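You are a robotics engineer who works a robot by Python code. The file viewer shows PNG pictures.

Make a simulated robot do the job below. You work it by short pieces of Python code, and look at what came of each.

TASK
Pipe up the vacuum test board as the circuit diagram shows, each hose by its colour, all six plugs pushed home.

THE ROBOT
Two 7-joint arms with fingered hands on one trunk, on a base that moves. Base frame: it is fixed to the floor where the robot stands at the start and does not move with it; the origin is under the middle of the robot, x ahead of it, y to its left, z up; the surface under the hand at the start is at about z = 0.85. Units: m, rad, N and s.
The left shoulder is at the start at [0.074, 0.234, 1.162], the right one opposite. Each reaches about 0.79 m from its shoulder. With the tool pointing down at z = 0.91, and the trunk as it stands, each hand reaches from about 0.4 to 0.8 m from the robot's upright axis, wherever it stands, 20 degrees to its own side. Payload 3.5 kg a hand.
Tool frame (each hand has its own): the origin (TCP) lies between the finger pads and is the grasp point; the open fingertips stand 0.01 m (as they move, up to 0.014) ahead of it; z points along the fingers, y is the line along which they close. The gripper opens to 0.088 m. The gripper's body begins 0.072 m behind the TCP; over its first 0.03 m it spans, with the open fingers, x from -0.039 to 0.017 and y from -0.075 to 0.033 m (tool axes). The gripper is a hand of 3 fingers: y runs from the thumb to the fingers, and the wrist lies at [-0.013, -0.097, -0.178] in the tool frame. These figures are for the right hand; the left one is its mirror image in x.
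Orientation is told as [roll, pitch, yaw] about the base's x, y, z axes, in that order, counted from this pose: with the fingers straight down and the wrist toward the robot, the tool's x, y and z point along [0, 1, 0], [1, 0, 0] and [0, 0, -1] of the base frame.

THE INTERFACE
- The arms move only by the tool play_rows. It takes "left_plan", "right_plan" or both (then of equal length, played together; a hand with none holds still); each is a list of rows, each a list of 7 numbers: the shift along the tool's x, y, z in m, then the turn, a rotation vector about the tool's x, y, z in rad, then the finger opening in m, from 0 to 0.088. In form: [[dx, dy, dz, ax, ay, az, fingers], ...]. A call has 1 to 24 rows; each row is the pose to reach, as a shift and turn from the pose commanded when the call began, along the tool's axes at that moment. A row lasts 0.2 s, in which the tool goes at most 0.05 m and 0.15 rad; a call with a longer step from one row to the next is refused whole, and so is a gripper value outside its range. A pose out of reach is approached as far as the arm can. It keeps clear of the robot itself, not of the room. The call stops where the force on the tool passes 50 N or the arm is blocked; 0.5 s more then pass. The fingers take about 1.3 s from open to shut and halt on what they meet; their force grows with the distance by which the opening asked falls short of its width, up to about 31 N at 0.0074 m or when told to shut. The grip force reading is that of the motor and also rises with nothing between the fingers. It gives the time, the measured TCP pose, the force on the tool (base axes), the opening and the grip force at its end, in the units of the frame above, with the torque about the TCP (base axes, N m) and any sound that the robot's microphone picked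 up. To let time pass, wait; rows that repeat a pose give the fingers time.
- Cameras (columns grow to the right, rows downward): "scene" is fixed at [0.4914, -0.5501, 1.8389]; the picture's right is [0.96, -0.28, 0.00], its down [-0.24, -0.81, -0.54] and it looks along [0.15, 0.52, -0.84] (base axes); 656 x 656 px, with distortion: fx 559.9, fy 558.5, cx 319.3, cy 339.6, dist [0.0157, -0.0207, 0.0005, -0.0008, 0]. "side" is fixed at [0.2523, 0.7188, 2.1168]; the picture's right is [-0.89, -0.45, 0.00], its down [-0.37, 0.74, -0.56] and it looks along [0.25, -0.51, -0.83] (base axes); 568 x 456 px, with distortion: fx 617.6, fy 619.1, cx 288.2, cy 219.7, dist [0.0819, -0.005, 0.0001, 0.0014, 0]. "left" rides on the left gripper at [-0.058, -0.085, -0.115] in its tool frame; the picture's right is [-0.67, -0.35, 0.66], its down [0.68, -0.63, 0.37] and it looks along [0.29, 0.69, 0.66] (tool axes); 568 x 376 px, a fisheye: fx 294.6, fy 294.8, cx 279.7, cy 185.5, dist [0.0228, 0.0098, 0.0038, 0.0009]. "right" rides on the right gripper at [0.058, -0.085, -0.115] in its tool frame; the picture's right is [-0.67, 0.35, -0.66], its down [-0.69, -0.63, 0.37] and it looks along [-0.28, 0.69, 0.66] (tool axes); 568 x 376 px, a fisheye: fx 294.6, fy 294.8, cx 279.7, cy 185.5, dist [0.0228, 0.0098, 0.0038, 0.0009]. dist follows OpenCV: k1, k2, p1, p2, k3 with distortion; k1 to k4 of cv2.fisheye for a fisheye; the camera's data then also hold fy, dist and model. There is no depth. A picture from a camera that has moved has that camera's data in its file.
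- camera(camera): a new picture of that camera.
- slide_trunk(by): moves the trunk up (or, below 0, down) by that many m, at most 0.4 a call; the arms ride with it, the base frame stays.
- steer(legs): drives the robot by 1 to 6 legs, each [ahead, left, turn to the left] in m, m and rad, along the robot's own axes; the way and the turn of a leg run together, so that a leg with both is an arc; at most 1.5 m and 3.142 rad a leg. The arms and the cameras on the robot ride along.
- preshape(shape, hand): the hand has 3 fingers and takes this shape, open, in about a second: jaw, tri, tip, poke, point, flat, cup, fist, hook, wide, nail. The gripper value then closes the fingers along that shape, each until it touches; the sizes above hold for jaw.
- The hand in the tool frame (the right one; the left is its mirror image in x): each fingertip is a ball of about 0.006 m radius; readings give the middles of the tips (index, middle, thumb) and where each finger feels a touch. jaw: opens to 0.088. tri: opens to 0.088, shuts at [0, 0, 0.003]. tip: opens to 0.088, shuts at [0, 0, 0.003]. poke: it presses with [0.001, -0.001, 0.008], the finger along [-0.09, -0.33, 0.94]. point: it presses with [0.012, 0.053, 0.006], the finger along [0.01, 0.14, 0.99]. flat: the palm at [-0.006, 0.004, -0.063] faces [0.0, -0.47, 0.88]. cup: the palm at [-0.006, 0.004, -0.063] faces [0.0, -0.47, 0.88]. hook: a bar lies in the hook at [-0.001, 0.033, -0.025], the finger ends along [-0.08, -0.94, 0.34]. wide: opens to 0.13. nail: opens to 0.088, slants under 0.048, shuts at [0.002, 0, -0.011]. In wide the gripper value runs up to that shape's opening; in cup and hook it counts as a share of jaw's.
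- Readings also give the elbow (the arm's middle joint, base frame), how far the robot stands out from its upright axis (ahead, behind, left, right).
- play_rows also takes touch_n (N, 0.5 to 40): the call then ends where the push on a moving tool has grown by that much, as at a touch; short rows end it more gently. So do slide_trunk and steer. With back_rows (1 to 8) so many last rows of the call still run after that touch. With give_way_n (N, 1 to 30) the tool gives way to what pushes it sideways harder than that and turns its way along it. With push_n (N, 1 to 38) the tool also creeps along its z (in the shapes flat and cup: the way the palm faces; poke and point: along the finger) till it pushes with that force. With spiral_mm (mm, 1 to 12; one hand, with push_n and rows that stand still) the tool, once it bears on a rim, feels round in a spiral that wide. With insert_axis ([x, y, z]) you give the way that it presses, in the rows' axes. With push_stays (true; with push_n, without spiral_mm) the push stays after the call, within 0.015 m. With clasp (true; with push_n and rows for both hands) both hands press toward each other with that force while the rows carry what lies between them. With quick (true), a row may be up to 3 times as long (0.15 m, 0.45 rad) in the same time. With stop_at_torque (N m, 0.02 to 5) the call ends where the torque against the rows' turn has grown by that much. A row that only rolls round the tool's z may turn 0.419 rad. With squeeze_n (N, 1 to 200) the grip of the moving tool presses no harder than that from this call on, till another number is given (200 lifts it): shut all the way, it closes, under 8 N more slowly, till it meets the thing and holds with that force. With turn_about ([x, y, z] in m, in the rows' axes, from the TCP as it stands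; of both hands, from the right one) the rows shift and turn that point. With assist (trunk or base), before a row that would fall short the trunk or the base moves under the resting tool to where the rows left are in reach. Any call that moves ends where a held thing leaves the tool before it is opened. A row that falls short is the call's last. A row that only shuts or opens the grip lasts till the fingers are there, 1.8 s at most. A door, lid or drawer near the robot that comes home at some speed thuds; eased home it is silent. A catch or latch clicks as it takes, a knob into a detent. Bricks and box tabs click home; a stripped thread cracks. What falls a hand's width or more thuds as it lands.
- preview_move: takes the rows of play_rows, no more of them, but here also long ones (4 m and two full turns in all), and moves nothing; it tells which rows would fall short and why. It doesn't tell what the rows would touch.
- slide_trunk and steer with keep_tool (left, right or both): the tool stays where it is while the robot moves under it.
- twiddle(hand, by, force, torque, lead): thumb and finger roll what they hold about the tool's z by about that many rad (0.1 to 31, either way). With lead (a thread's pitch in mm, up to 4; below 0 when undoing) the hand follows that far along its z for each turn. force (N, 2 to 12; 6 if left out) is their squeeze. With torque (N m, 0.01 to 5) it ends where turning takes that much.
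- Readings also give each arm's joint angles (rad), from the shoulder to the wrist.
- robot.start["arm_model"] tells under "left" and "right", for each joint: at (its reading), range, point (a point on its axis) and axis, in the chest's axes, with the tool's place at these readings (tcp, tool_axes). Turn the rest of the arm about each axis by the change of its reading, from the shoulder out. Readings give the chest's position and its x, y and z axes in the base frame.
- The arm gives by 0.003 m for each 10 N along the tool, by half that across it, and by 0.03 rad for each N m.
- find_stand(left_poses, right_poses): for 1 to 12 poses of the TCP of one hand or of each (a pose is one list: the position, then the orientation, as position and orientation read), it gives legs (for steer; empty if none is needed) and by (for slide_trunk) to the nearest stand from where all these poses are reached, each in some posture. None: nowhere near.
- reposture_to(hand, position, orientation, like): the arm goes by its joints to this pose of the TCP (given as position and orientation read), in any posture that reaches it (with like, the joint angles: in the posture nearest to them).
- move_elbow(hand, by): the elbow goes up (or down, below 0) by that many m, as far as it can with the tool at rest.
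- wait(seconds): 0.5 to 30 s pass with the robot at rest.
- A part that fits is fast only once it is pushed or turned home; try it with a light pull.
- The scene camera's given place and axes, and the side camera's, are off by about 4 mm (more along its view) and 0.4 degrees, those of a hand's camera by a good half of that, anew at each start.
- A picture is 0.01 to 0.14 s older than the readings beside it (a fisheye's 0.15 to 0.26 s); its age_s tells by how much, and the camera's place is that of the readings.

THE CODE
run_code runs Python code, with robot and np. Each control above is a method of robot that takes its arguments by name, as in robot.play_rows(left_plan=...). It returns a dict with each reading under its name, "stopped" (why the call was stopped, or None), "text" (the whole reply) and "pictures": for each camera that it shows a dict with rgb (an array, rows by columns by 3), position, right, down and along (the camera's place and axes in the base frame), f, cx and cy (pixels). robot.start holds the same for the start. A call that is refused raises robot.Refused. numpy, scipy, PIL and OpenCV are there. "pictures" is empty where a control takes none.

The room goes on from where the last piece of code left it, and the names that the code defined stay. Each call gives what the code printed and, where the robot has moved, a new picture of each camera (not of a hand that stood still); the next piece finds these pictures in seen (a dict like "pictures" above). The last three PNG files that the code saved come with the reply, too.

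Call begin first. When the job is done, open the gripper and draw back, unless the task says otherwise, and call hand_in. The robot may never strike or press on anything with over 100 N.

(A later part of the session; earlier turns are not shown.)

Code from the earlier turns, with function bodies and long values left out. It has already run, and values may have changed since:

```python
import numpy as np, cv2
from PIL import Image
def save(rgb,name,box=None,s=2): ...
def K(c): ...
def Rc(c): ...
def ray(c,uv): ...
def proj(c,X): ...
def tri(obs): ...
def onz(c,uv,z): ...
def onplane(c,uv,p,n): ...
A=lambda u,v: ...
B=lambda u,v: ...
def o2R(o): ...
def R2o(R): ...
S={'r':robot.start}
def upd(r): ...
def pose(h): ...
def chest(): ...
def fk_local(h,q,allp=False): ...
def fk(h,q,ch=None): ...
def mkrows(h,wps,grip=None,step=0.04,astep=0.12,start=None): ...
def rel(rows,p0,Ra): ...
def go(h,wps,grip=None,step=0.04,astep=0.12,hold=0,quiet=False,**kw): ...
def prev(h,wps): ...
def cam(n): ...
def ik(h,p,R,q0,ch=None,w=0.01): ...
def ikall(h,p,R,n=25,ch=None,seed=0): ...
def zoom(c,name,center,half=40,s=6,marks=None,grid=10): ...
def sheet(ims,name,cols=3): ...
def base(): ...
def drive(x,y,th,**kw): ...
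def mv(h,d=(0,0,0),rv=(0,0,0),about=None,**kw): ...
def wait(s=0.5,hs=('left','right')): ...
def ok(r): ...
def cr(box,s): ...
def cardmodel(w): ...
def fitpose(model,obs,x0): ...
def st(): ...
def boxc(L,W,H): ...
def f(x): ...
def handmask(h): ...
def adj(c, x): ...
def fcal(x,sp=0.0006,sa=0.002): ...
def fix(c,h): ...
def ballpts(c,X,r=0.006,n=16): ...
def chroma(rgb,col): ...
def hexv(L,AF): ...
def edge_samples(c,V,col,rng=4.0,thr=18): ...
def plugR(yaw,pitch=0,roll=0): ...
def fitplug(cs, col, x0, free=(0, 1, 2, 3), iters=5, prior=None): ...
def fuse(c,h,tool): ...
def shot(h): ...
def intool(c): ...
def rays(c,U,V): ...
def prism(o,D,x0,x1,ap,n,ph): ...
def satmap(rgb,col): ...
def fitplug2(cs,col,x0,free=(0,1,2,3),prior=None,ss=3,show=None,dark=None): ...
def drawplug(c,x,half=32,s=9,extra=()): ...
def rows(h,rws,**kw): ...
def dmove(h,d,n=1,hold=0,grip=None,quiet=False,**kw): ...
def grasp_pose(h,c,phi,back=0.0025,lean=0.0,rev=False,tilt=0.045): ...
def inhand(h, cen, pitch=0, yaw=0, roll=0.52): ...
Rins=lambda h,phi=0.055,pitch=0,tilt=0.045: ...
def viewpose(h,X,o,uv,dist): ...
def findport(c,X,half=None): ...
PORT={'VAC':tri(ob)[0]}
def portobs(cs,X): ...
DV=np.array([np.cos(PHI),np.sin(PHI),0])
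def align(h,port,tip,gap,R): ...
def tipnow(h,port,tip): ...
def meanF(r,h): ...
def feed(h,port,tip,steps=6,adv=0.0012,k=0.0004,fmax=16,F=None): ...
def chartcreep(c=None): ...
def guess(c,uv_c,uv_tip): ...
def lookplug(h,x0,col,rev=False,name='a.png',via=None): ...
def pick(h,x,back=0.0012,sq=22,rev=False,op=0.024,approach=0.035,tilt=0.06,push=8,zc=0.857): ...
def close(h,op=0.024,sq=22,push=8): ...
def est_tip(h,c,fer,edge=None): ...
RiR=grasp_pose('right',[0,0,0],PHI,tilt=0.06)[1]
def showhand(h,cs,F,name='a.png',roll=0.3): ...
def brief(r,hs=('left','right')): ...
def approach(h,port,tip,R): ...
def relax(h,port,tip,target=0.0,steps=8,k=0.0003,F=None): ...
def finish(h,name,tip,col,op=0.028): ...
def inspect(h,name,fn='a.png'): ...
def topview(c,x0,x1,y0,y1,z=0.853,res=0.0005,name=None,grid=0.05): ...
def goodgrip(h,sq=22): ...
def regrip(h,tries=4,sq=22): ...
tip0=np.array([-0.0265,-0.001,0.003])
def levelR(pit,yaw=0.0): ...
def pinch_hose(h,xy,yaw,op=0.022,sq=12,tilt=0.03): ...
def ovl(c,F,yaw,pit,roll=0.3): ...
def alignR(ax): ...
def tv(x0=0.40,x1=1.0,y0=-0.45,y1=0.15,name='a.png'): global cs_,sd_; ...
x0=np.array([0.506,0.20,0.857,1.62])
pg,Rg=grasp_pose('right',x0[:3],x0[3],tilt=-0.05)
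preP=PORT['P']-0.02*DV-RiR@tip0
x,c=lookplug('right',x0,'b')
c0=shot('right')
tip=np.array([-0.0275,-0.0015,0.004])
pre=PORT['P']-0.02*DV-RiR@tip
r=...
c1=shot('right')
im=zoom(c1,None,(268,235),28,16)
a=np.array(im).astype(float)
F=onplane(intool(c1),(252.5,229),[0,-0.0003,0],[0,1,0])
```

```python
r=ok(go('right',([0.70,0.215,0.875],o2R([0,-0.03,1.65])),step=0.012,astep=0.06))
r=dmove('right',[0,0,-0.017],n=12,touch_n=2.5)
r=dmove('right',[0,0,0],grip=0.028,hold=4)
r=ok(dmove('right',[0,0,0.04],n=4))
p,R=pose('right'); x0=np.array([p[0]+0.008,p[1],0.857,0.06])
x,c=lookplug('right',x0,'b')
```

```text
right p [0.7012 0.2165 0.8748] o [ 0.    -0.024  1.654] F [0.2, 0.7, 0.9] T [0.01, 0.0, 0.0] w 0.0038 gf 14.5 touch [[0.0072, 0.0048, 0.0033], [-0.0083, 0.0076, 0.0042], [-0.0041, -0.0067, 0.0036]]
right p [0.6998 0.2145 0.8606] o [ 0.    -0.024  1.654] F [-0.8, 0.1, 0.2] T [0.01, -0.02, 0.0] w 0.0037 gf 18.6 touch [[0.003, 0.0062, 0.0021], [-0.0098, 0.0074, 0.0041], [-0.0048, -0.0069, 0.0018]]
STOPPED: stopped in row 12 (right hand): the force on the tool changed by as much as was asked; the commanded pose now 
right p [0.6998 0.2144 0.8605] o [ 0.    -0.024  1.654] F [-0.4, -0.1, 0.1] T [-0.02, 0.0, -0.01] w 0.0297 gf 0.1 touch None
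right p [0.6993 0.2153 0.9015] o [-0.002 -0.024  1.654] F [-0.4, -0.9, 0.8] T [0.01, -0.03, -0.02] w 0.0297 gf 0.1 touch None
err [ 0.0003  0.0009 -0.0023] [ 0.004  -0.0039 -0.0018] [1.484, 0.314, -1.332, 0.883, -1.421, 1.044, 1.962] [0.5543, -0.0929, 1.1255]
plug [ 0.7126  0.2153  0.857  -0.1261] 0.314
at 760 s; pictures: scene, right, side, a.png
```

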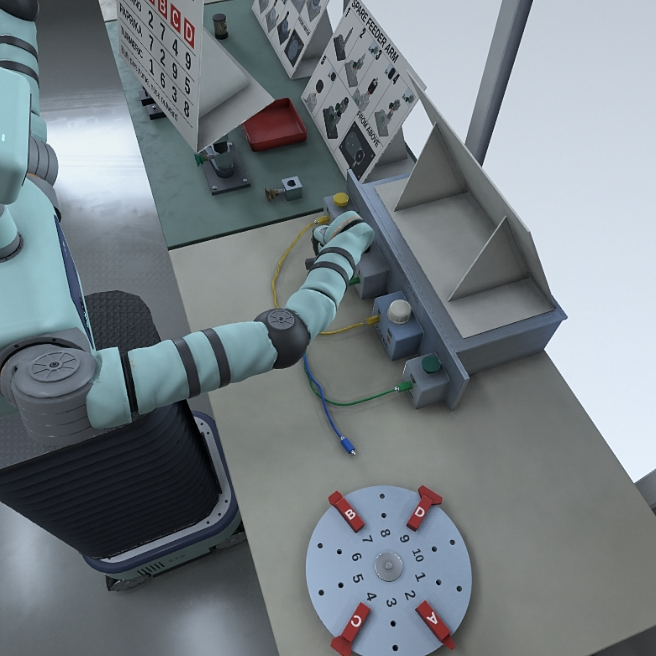

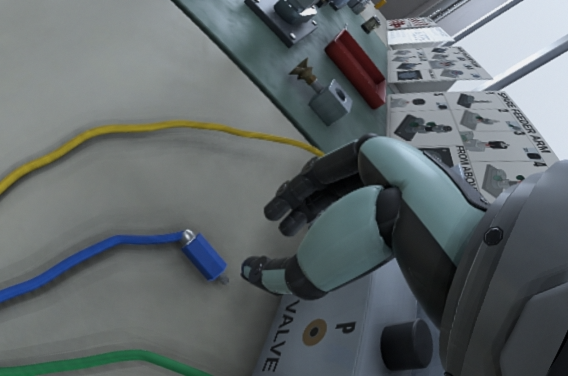

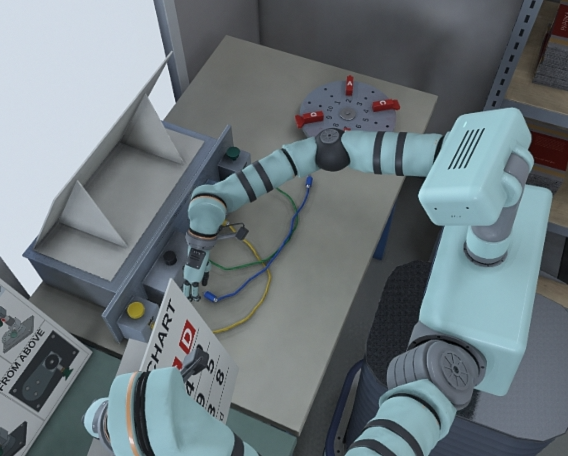

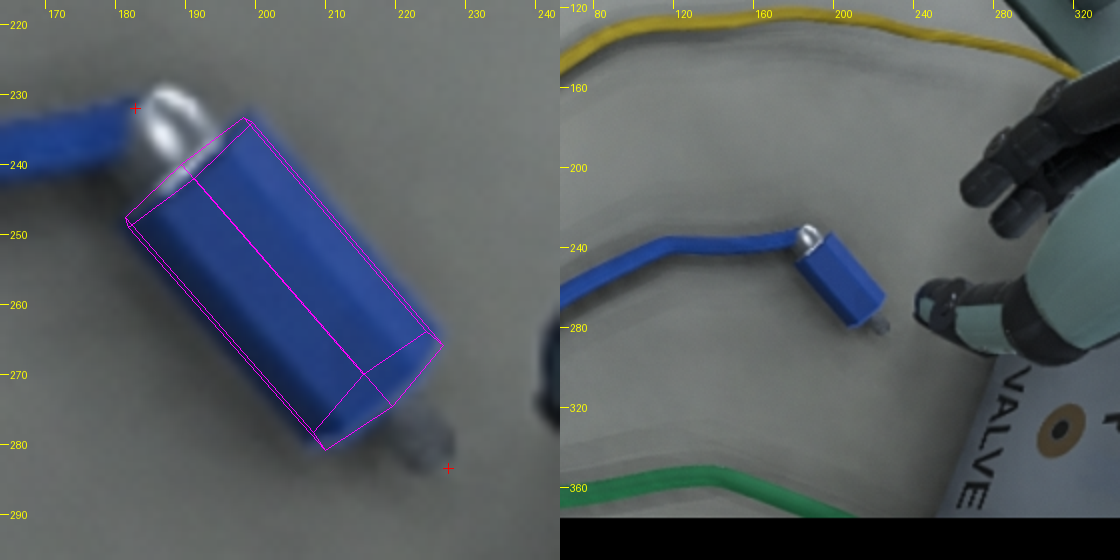

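```python
x,e=fitplug2([c],'b',[x[0],x[1],0.858,x[3],0,0.5,0.0255,0.0138],free=(0,1,3,5),ss=2); print(x,e)
sheet([drawplug(c,x,40,7)],'a.png')
r=pick('right',x,back=0.0007,tilt=-0.05); print('good',goodgrip('right'))
c0=shot('right')
if goodgrip('right'):
    r=ok(dmove('right',[0,0,0.02],n=4)); print(r['right_fingertips'])
c1=shot('right'); F=est_tip('right',c1,(251,226)); showhand('right',[c0,c1],F,name='b.png')
```

```text
[ 0.7123  0.2149  0.858  -0.1212  0.      0.3027  0.0255  0.0138] 0.28505995869636536
pre err [-0.0007 -0.0013  0.0005]
touch z [0.7092 0.2158 0.8608] True [[0.0074, 0.019, 0.0101], None, None]
pressed [-0.2, 0.7, 8.7] [[0.0093, 0.0176, 0.0096], None, None]
right p [0.7086 0.2153 0.8595] o [0.002 0.049 1.448] F [-2.3, 0.2, 8.7] T [0.08, 0.04, 0.05] w 0.0082 gf 22.2 touch [[0.0022, 0.007, 0.0053], [-0.0094, 0.0056, 0.0014], [-0.0006, -0.0091, 0.0021]]
[[0.0022, 0.0079, 0.0035], [-0.0086, 0.0082, 0.0019], [-0.0008, -0.0121, 0.0021]]
good True
right p [0.7097 0.2162 0.8761] o [0.    0.051 1.449] F [-0.3, 0.4, -0.7] T [-0.01, 0.03, -0.01] w 0.0082 gf 21.8 touch [[0.0019, 0.0064, 0.003], [-0.0094, 0.0046, 0.0034], [-0.0008, -0.0077, 0.0019]]
[[0.0009, 0.0092, 0.004], [-0.0086, 0.0082, 0.0019], [0.0001, -0.0118, 0.001]]
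ferrule in tool [ 0.0125 -0.0013  0.0014]
at 770 s; pictures: scene, right, side, a.png, b.png
```

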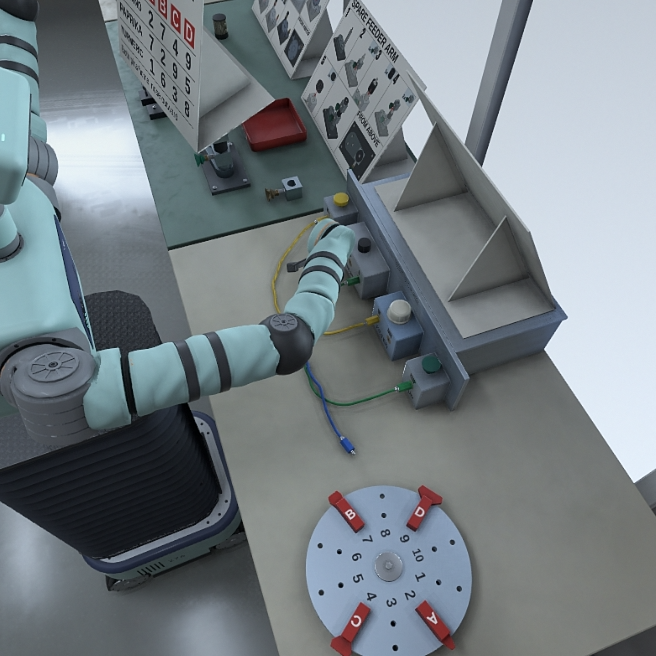

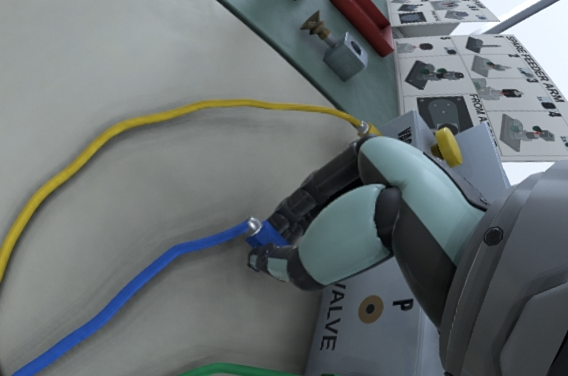

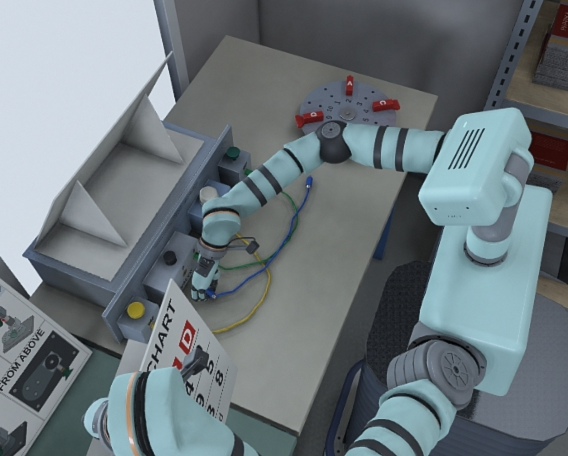

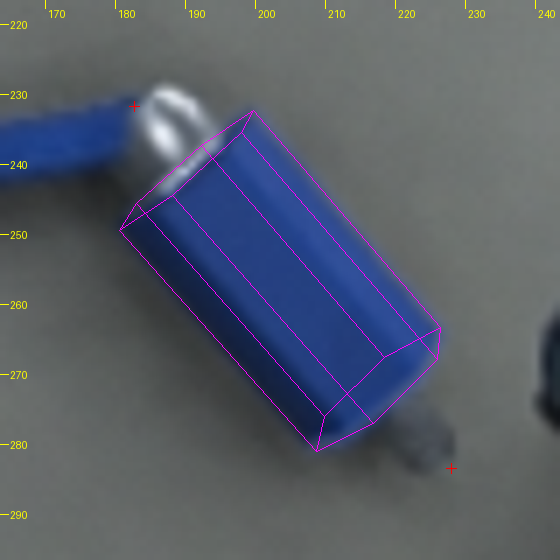

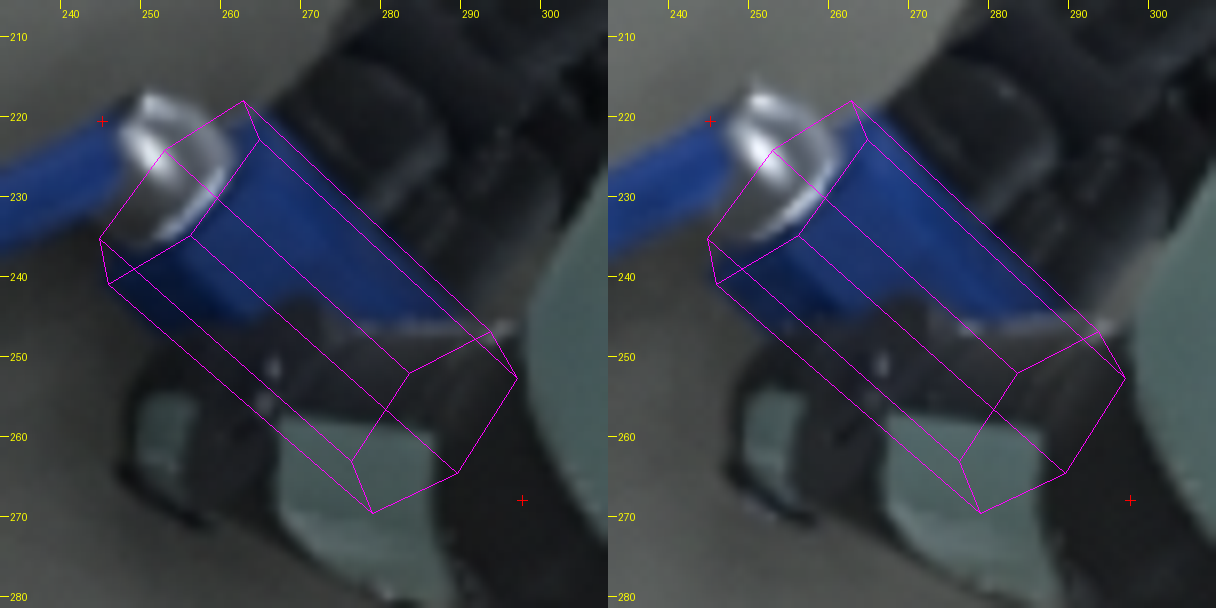

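```python
ax=np.array([-0.993,-0.11,0.0]); Ri=alignR(ax); tip=np.array([-0.026,-0.004,0.003])
pre=PORT['P']-0.02*DV-Ri@tip
r=ok(go('right',[(pre-0.012*DV,Ri),(pre,Ri)],step=0.012,astep=0.06,hold=1)); print(r['right_fingertips']); st()
c1=shot('right')
im=zoom(c1,None,(268,235),28,16); a=np.array(im).astype(float); Image.fromarray(np.clip(a*2.0,0,255).astype(np.uint8)).save('b.png')
F=onplane(intool(c1),(252.5,227),[0,-0.0002,0],[0,1,0]); print(F)
sheet([ovl(c1,F,y_,p_,0.35) for y_,p_ in ((-0.05,0),(-0.1,0),(-0.15,0),(-0.1,0.06))],'a.png',2)
```

```text
right p [0.7358 0.1982 0.9001] o [-0.004 -0.062  1.737] F [-0.7, 0.1, 0.0] T [0.02, 0.03, 0.0] w 0.007 gf 22.0 touch [[0.012, 0.0063, 0.0021], [-0.0087, 0.0094, 0.002], [0.002, -0.0064, 0.002]]
[[0.0123, 0.0059, 0.0019], [-0.0086, 0.0083, 0.0028], [0.0008, -0.0101, 0.0013]]
base [0.1741 0.0887 0.104 ] chest [0.182, 0.089, 1.1735] out [0.638, 0.248, 0.569, 0.308] rightmost y -0.219
  left [0.5194 0.6139 1.3487] [-0.003  0.166  0.163] elb [0.2553, 0.5894, 1.3321] q [2.253, 1.71, -1.321, 1.271, 2.663, -2.45, 1.094]
  right [0.7358 0.1982 0.9001] [-0.004 -0.062  1.737] elb [0.5566, -0.1051, 1.1243] q [1.471, 0.342, -1.318, 0.824, -1.36, 1.159, 1.709]
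[ 0.0109 -0.0002  0.0027]
-0.05 0 axis [-0.9988 -0.05   -0.    ] tip [-0.027  -0.0021  0.0027]
-0.1 0 axis [-0.995  -0.0998 -0.    ] tip [-0.0269 -0.004   0.0027]
-0.15 0 axis [-0.9888 -0.1494  0.    ] tip [-0.0267 -0.0059  0.0027]
-0.1 0.06 axis [-0.9932 -0.0997  0.06  ] tip [-0.0268 -0.004   0.0049]
at 772 s; pictures: scene, right, side, b.png, a.png
```

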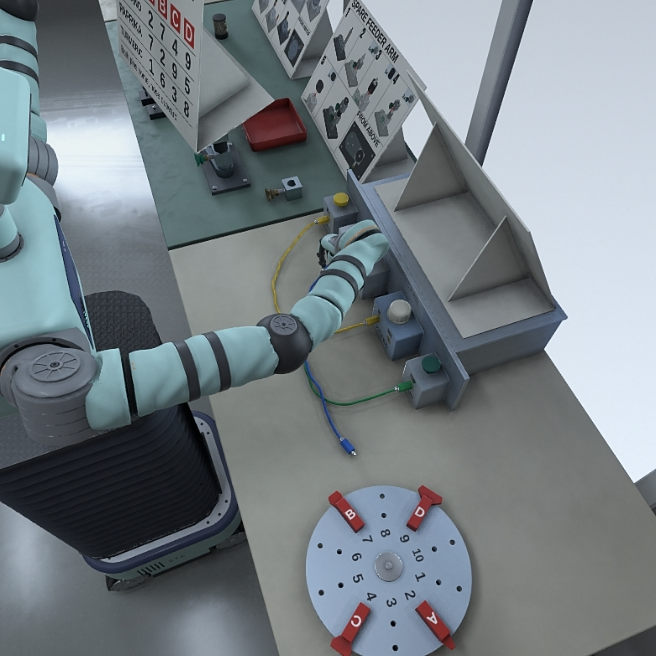

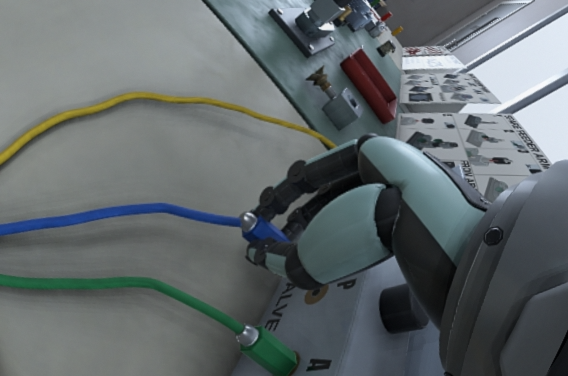

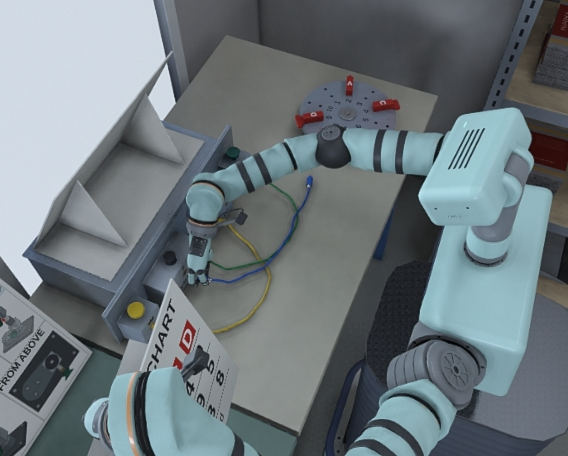

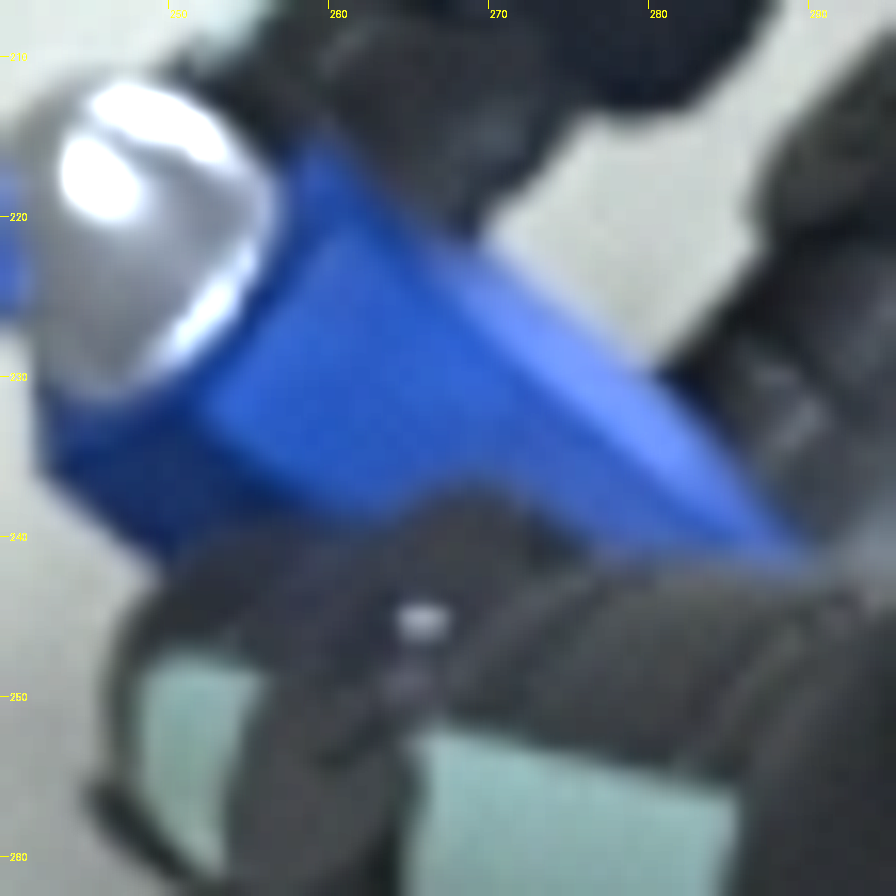

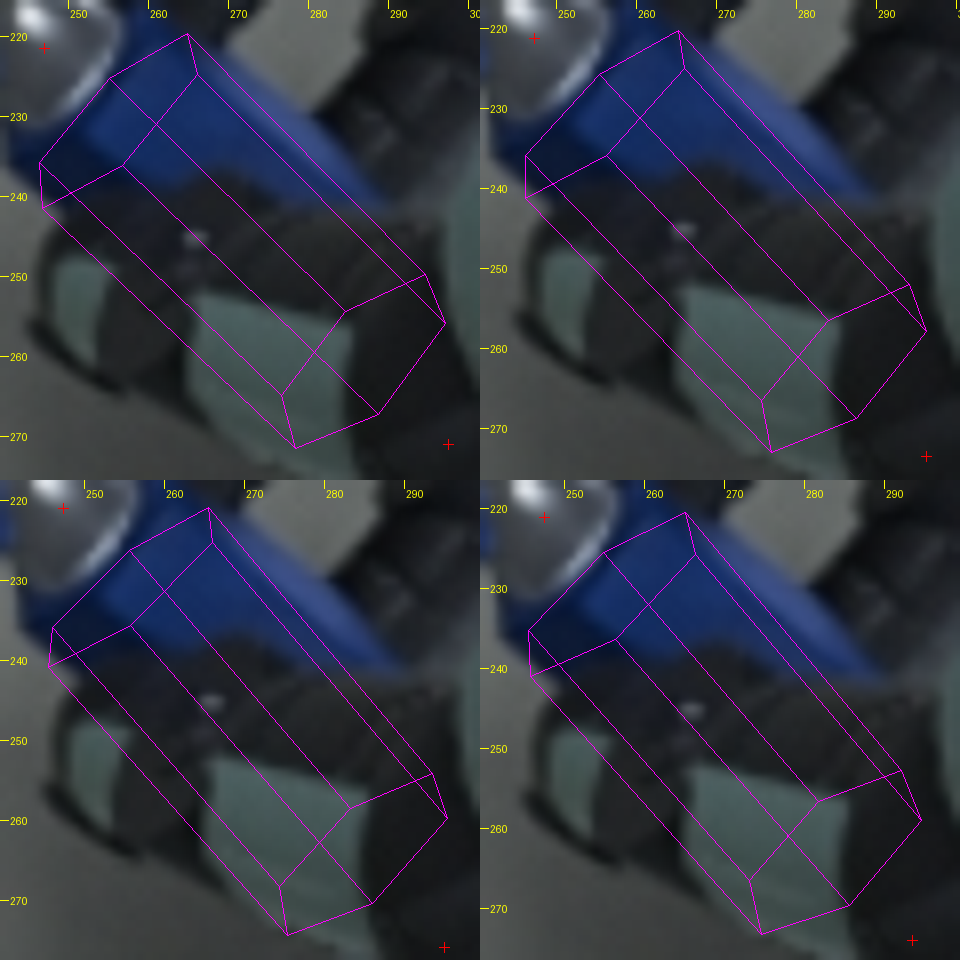

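```python
r=wait(0.5,('right',)); print(r['right_fingertips'],r['right_grip_force']); c1=shot('right')
F=onplane(intool(c1),(248.3,222.5),[0,-0.0024,0],[0,1,0]); print(F)
sheet([ovl(c1,F,y_,p_,0.35) for y_,p_ in ((0.0,0),(0.05,0),(0.1,0),(0.1,0.04))],'a.png',2)
```

```text
right meanF [0.34, 0.15, -0.35] T [0.0, 0.02, -0.02] w 0.007 touch [[0.0066, 0.0058, 0.0024], [-0.0078, 0.008, 0.0014], [-0.0023, -0.0061, 0.0023]]
[[0.0072, 0.0058, 0.0032], [-0.0085, 0.0075, 0.0016], [-0.0018, -0.0102, 0.0008]] 21.5
[ 0.0156 -0.0024 -0.0007]
0.0 0 axis [-1. -0.  0.] tip [-0.0224 -0.0024 -0.0007]
0.05 0 axis [-0.9988  0.05    0.    ] tip [-0.0224 -0.0005 -0.0007]
0.1 0 axis [-0.995   0.0998  0.    ] tip [-0.0222  0.0014 -0.0007]
0.1 0.04 axis [-0.9942  0.0998  0.04  ] tip [-0.0222  0.0014  0.0008]
at 774 s; pictures: scene, side, a.png
```

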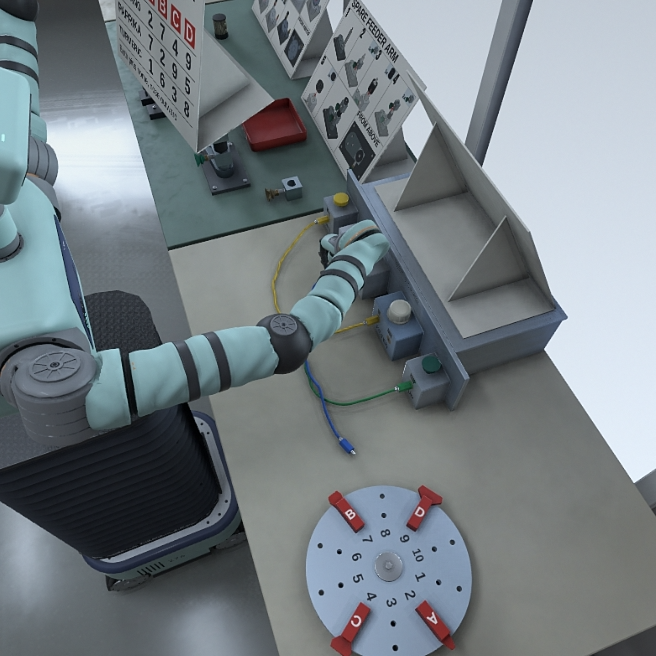

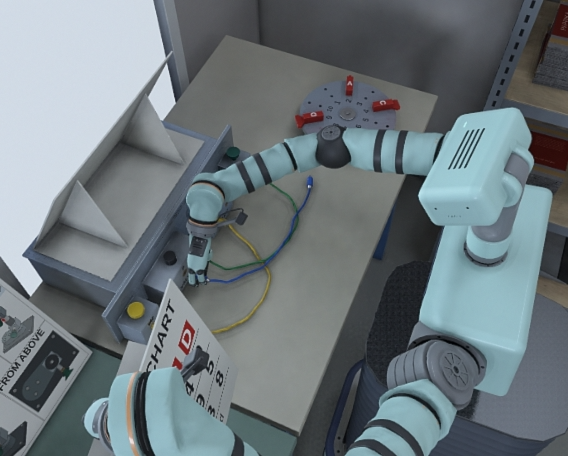

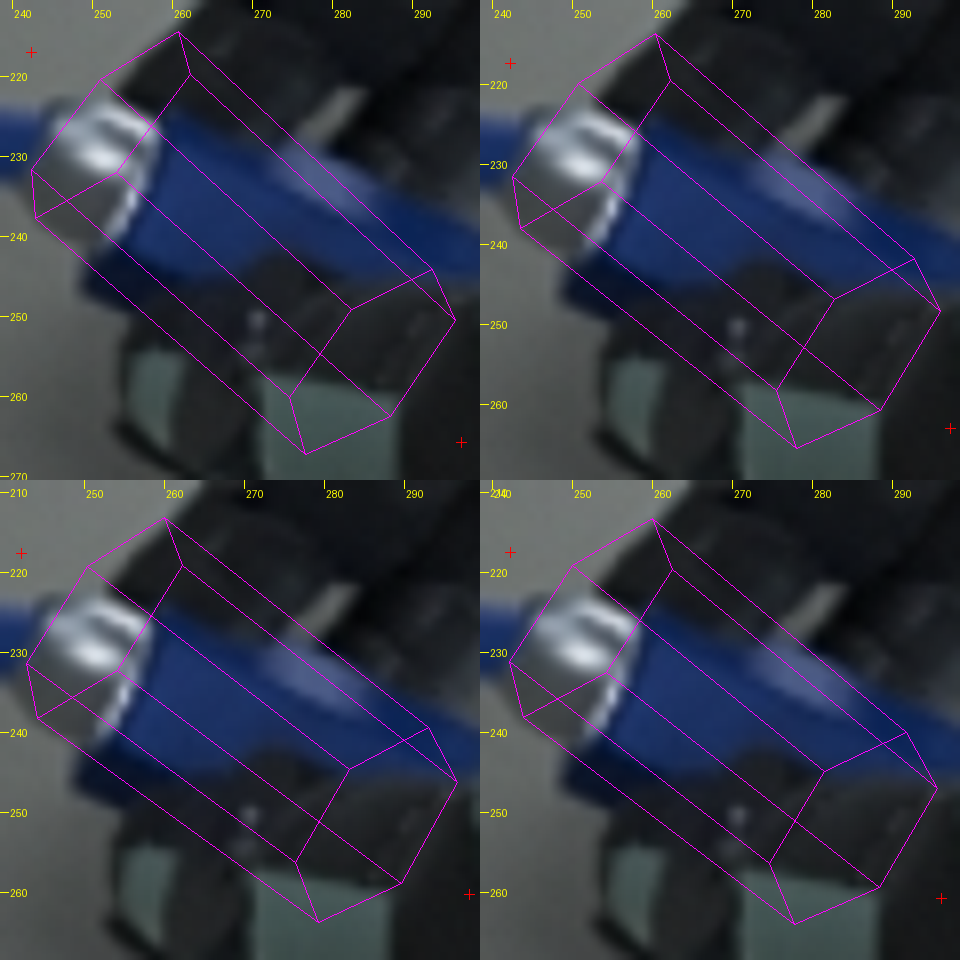

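```python
r=ok(go('right',([0.70,0.215,0.878],o2R([0,-0.03,1.55])),step=0.012,astep=0.06))
r=dmove('right',[0,0,-0.02],n=14,touch_n=2.5)
r=dmove('right',[0,0,0],grip=0.028,hold=4)
r=ok(dmove('right',[0,0,0.04],n=4))
p,R=pose('right'); x0=np.array([p[0]+0.004,p[1],0.857,0.06])
x,c=lookplug('right',x0,'b')
```

```text
right p [0.6998 0.2172 0.8771] o [-0.005 -0.032  1.555] F [0.5, -0.1, 0.6] T [-0.03, -0.02, 0.0] w 0.0064 gf 22.3 touch [[0.0062, 0.0082, 0.0021], [-0.0095, 0.0057, 0.0013], [0.0018, -0.0055, 0.0019]]
right p [0.6981 0.217  0.8632] o [-0.004 -0.032  1.557] F [0.8, 0.2, 0.8] T [0.0, -0.01, -0.01] w 0.0065 gf 22.2 touch [[0.0057, 0.0077, 0.0025], [-0.0095, 0.0071, 0.0027], [-0.0006, -0.0061, 0.0015]]
STOPPED: stopped in row 13 (right hand): the force on the tool changed by as much as was asked; the commanded pose now 
right p [0.6981 0.2169 0.8631] o [-0.004 -0.032  1.557] F [-0.3, 0.5, 0.0] T [-0.04, 0.01, -0.03] w 0.0289 gf 0.1 touch None
right p [0.6981 0.2139 0.9022] o [-0.004 -0.032  1.557] F [0.2, 0.3, -0.2] T [-0.01, -0.01, -0.02] w 0.0289 gf 0.0 touch None
err [0.0008 0.0013 0.0007] [-0.003  -0.0086 -0.0098] [1.494, 0.335, -1.356, 0.934, -1.417, 1.019, 2.014] [0.5588, -0.0975, 1.1309]
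plug [ 0.7036  0.2162  0.857  -0.0234] 0.293
at 783 s; pictures: scene, right, side, a.png
```

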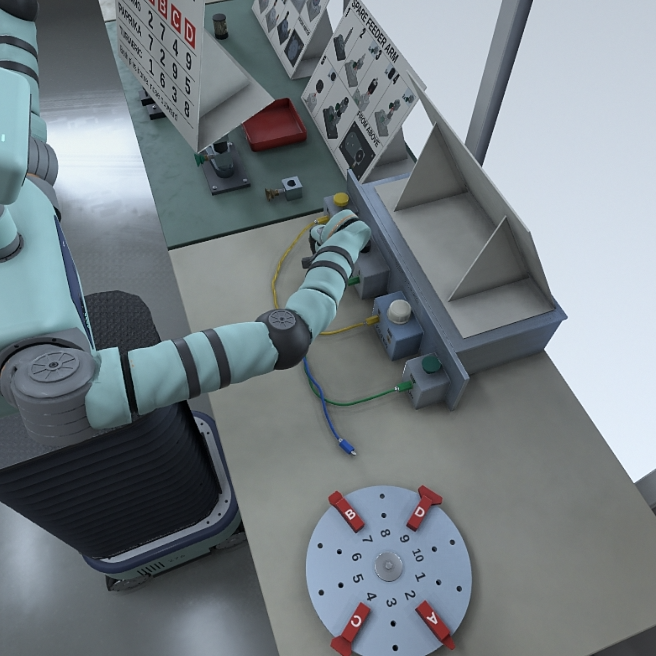

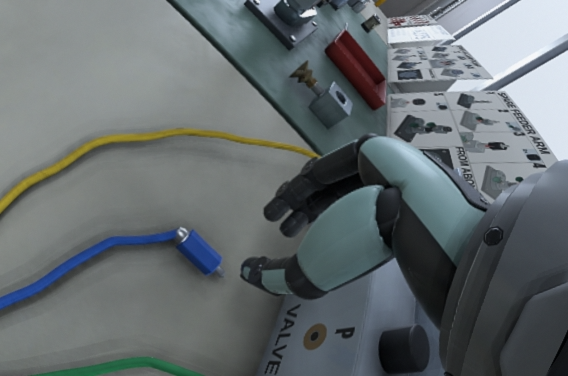

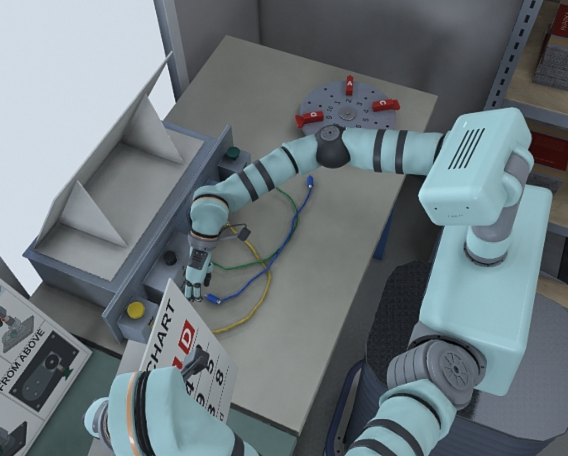

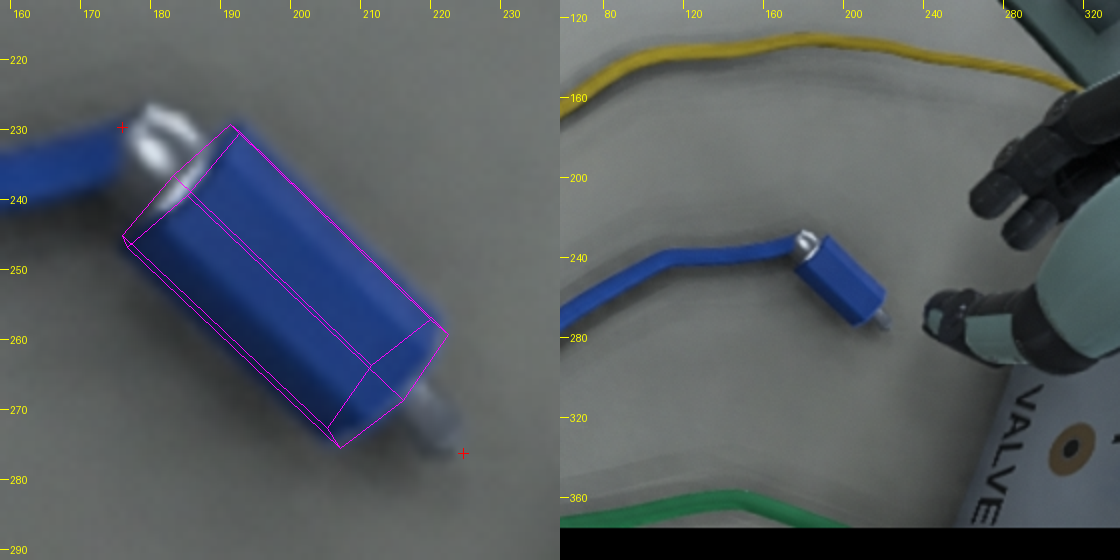

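```python
x,e=fitplug2([c],'b',[x[0],x[1],0.858,x[3],0,0.4,0.0255,0.0138],free=(0,1,3,5),ss=2); print(x,e)
r=pick('right',x,back=0.001,tilt=-0.04,sq=19); print('good',goodgrip('right',19))
c0=shot('right')
if goodgrip('right',19):
    r=ok(dmove('right',[0,0,0.02],n=4)); print(r['right_fingertips'])
    for i in range(2):
        r=wait(0.5,()); print(r['right_fingertips'],r['right_grip_force'],r['right_gripper_width'])
c1=shot('right'); F=est_tip('right',c1,(251,226)); showhand('right',[c0,c1],F,name='b.png')
```

```text
[ 0.7034  0.2157  0.858  -0.0177  0.      0.2215  0.0255  0.0138] 0.2707594335079193
pre err [-0.0016 -0.0014 -0.0008]
touch z [0.6985 0.2148 0.8609] True [[0.008, 0.0179, 0.0099], None, None]
pressed [0.1, 0.5, 10.4] [[0.0074, 0.0174, 0.0106], [-0.0076, 0.0164, 0.0097], None]
right p [0.6989 0.2155 0.8615] o [0.001 0.039 1.553] F [2.7, 0.5, 8.7] T [0.05, 0.0, -0.01] w 0.0069 gf 18.9 touch [[0.008, 0.0067, 0.0051], [-0.0091, 0.0059, 0.0041], [0.0004, -0.0087, 0.0012]]
[[0.0087, 0.0068, 0.0031], [-0.0083, 0.0088, 0.003], [-0.0003, -0.0127, 0.0015]]
good False
ferrule in tool [ 0.0127 -0.0018  0.0007]
at 792 s; pictures: scene, right, side, b.png
```

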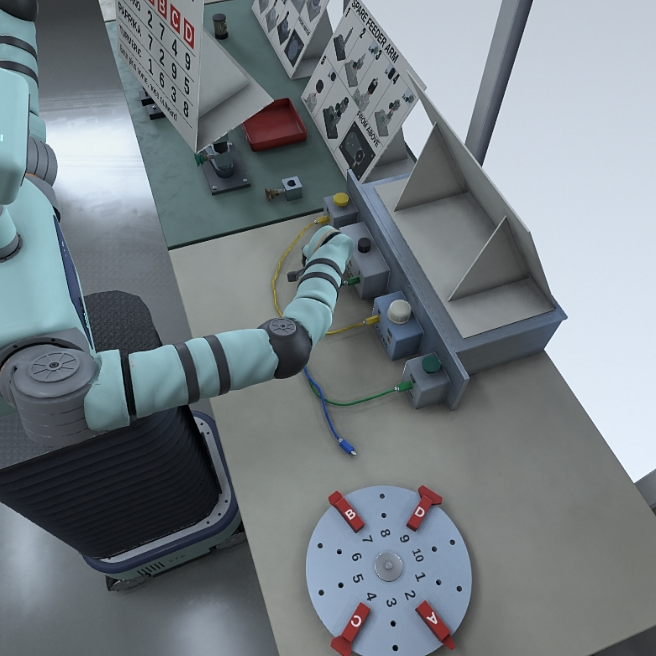

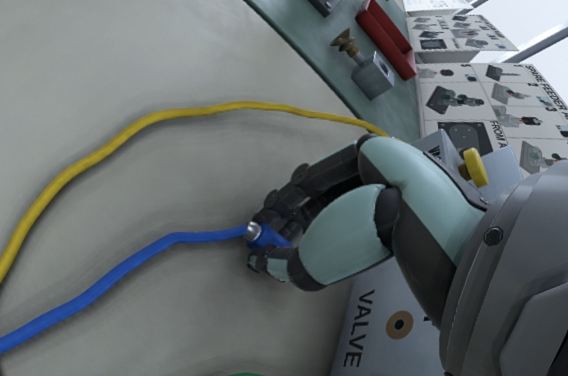

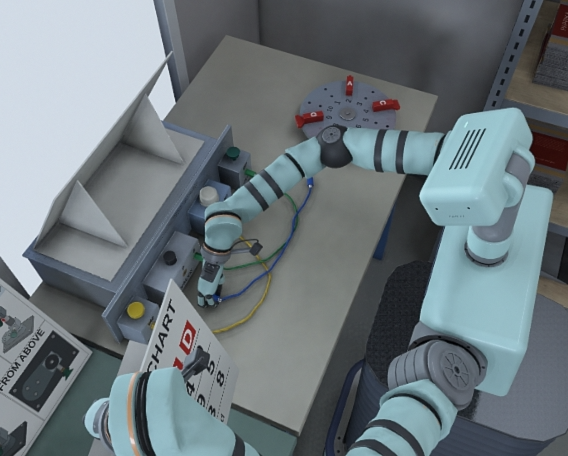

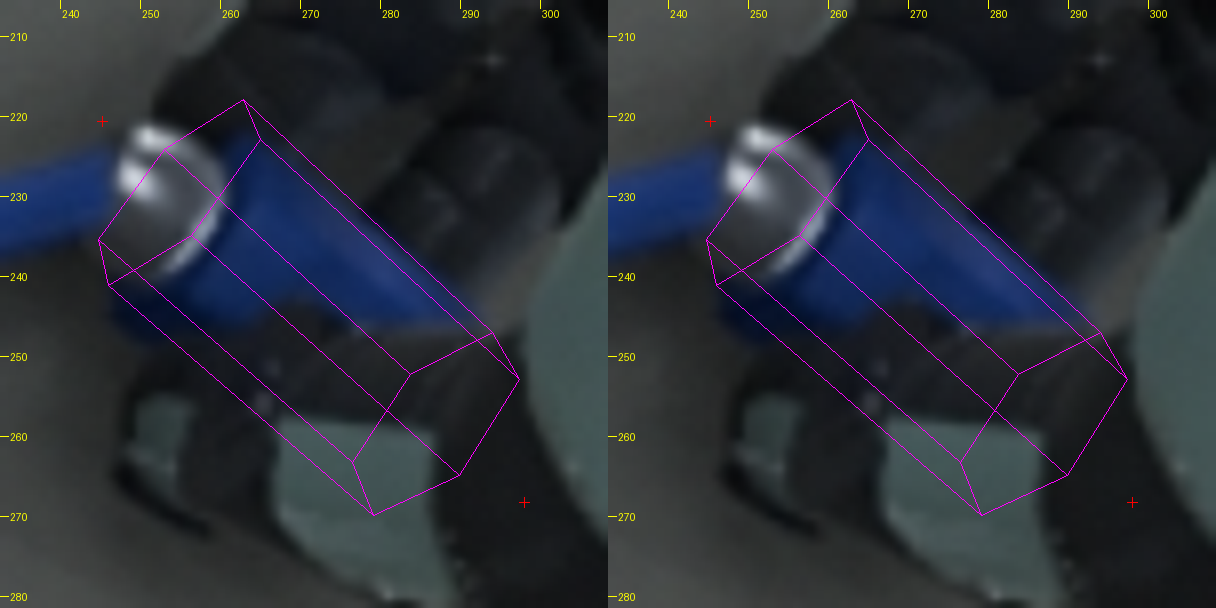

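```python
def steady(h='right',sq=22):
    r=S['r']; t=np.array(r[h+'_fingertips']); tc=r.get(h+'_touch')
    return bool(r[h+'_grip_force']>0.85*sq and tc and all(a is not None for a in tc) and r[h+'_gripper_width']>=0.0086 and 0.0025<t[0,0]<0.0066 and abs(t[2,0])<0.002 and t[0,1]>0.0085)
def retry(col,tilts,x,back=0.0008):
    for tl in tilts:
        r=rows('right',[[0,0,-0.002,0,0,0,0.027]]*4)
        r=ok(dmove('right',[0,0,0.03],n=2,quiet=True))
        x,c=lookplug('right',x[:4],col)
        x,e=fitplug2([c],col,[x[0],x[1],0.8575,x[3],0,0.2,0.0255,0.0138],free=(0,1,3,5),ss=2); print('tilt',tl,'fit',x[:6],round(e,3))
        r=pick('right',x,back=back,tilt=tl,sq=22)
        if r is not None and steady(): return True,x
    return False,x
g,x=retry('b',(-0.09,0.06),x); print(g)
c0=shot('right'); F=est_tip('right',c0,(251,226)); showhand('right',[c0],F,name='b.png')
```

```text
err [ 0.0016 -0.0019 -0.0006] [0.001  0.0019 0.0019] [1.491, 0.361, -1.374, 0.984, -1.442, 0.946, 2.136] [0.5583, -0.1075, 1.1352]
plug [0.7029 0.2143 0.857  0.1365] 0.212
tilt -0.09 fit [0.7028 0.2139 0.8575 0.1251 0.     0.3023] 0.17
pre err [ 0.0003  0.0005 -0.0001]
touch z [0.6994 0.2137 0.8613] True None
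pressed [-0.1, 0.1, 8.3] [[0.0085, 0.0186, 0.01], [-0.0062, 0.0158, 0.0096], None]
right p [0.6971 0.2145 0.8604] o [0.003 0.086 1.694] F [-0.5, 1.2, 7.5] T [0.04, 0.06, 0.03] w 0.0091 gf 21.8 touch [[0.0054, 0.0085, 0.0055], [-0.0094, 0.0057, 0.0025], [-0.0003, -0.008, 0.0018]]
[[0.0037, 0.0085, 0.0027], [-0.0096, 0.0084, 0.0033], [0.0, -0.0112, 0.002]]
err [ 0.001  -0.001  -0.0001] [-0.003   0.0043 -0.0059] [1.497, 0.312, -1.356, 0.878, -1.377, 1.072, 1.881] [0.5598, -0.0931, 1.1328]
plug [0.7024 0.2112 0.857  0.1291] 0.161
tilt 0.06 fit [ 0.7022  0.211   0.8575  0.1297  0.     -0.0008] 0.175
pre err [-0.0005 -0.0003  0.0006]
touch z [0.6988 0.2092 0.8612] True None
pressed [-0.1, -1.6, 8.9] [None, None, [0.0033, -0.0209, 0.0105]]
right p [0.6981 0.2103 0.8611] o [ 0.001 -0.062  1.71 ] F [-1.4, -1.8, 9.4] T [-0.07, 0.05, -0.01] w 0.0073 gf 21.4 touch [[0.0043, 0.0062, 0.0037], [-0.0085, 0.0074, 0.0046], [0.0, -0.0092, 0.0032]]
[[0.0043, 0.009, 0.0046], [-0.0082, 0.0098, 0.0028], [0.0001, -0.013, 0.0025]]
False
ferrule in tool [ 0.0126 -0.0015  0.0011]
at 818 s; pictures: scene, right, side, a.png, b.png
```

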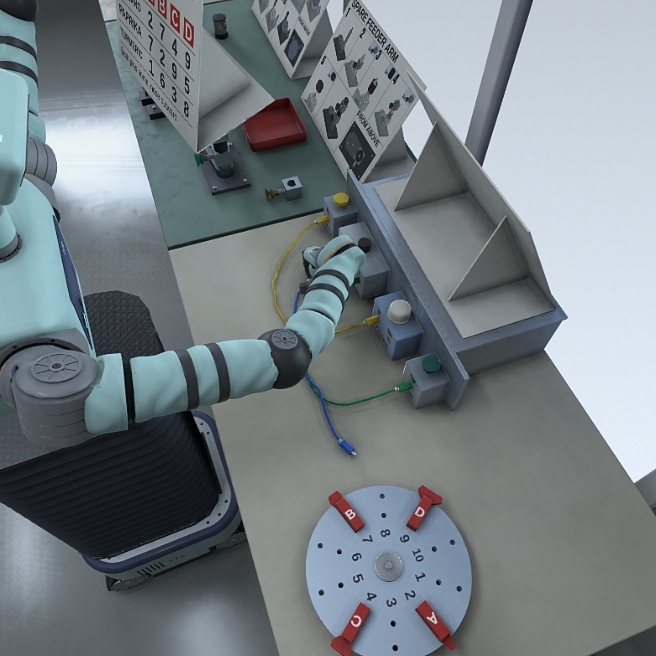

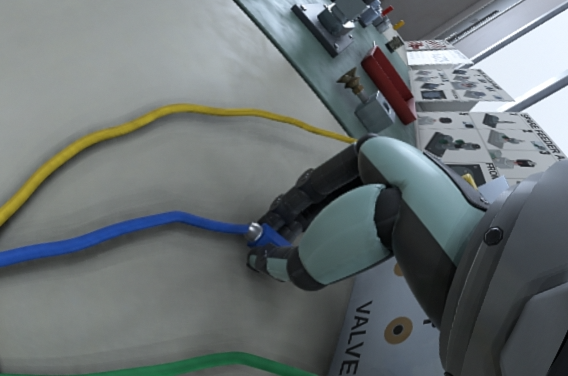

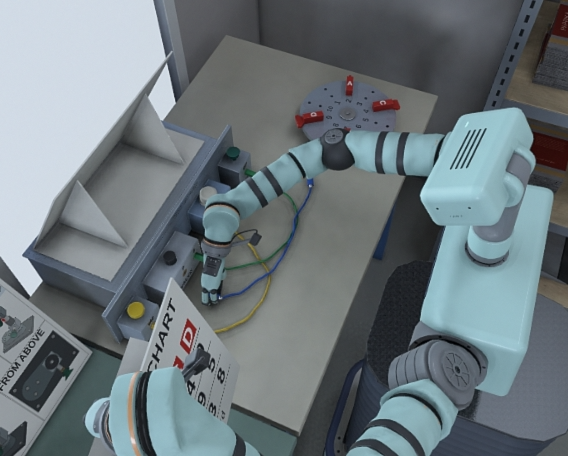

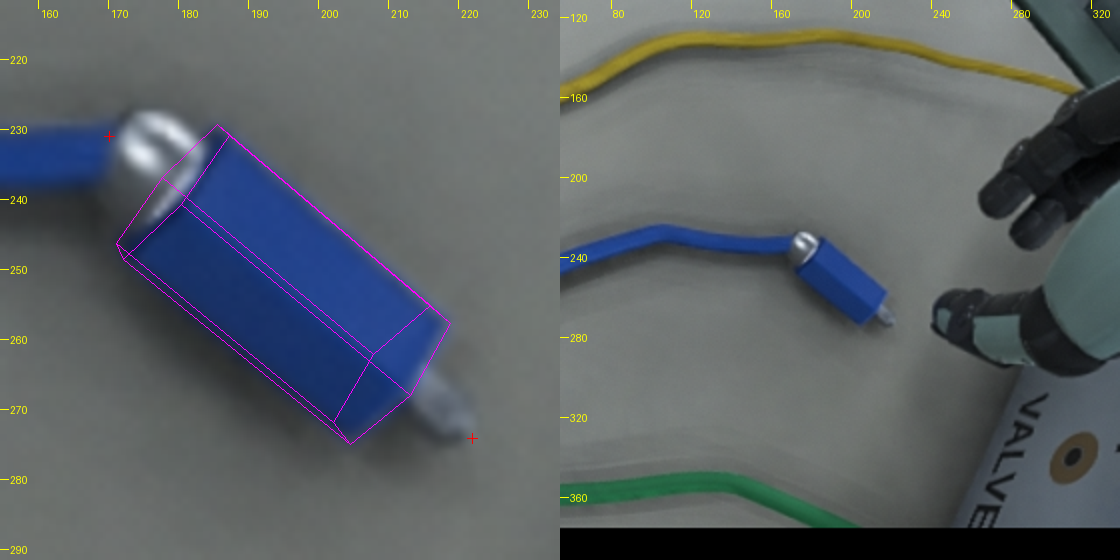

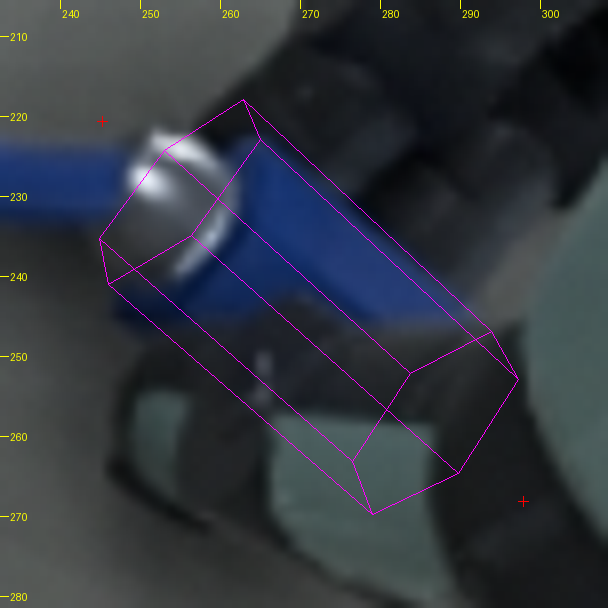

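```python
def steady(h='right',sq=22):
    r=S['r']; t=np.array(r[h+'_fingertips']); tc=r.get(h+'_touch')
    return bool(r[h+'_grip_force']>0.85*sq and tc and all(a is not None for a in tc) and r[h+'_gripper_width']>=0.0086 and 0.0025<t[0,0]<0.0066 and abs(t[2,0])<0.002 and t[0,1]>0.008)
g,x=retry('b',(-0.06,-0.08,-0.05),x); print(g)
c0=shot('right')
if g:
    r=ok(dmove('right',[0,0,0.015],n=3)); print(r['right_fingertips'])
    for i in range(2):
        r=wait(0.5,()); print(r['right_fingertips'],r['right_grip_force'],r['right_gripper_width'])
c1=shot('right'); F=est_tip('right',c1,(251,226)); showhand('right',[c0,c1],F,name='b.png')
```

```text
err [ 0.0001 -0.0004  0.0001] [-0.002   0.0019  0.0015] [1.501, 0.323, -1.361, 0.888, -1.368, 1.077, 1.869] [0.5579, -0.0923, 1.1328]
plug [0.7048 0.2098 0.857  0.147 ] 0.129
tilt -0.06 fit [0.7047 0.2095 0.8575 0.1454 0.     0.0441] 0.14
pre err [-0.0003 -0.0007 -0.0002]
touch z [0.7014 0.2094 0.8619] True [[0.0081, 0.0192, 0.01], None, None]
pressed [-0.1, 2.6, 9.5] [[0.0084, 0.0176, 0.01], [-0.0078, 0.0174, 0.0101], None]
right p [0.7026 0.209  0.8604] o [0.003 0.058 1.72 ] F [1.3, -0.1, 6.0] T [0.01, 0.01, 0.0] w 0.009 gf 21.9 touch [[0.006, 0.0073, 0.0031], [-0.009, 0.0061, 0.002], [0.0001, -0.0081, 0.0034]]
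[[0.0047, 0.0089, 0.0034], [-0.009, 0.0098, 0.002], [-0.0003, -0.0108, 0.002]]
True
right p [0.7014 0.2096 0.8724] o [0.003 0.059 1.719] F [0.0, -0.3, -0.2] T [-0.02, 0.01, -0.04] w 0.0089 gf 22.3 touch [[0.0054, 0.0075, 0.0018], [-0.0091, 0.0068, 0.0016], [0.0012, -0.008, 0.0036]]
[[0.0047, 0.0089, 0.0034], [-0.0094, 0.0099, 0.003], [-0.0003, -0.0108, 0.002]]
[[0.0047, 0.0089, 0.0034], [-0.0094, 0.0099, 0.003], [-0.0003, -0.0108, 0.002]] 22.3 0.0089
[[0.0047, 0.0089, 0.0034], [-0.0094, 0.0099, 0.003], [-0.0003, -0.0108, 0.002]] 22.3 0.0089
ferrule in tool [ 0.0122 -0.0008  0.0021]
at 832 s; pictures: scene, right, side, a.png, b.png
```

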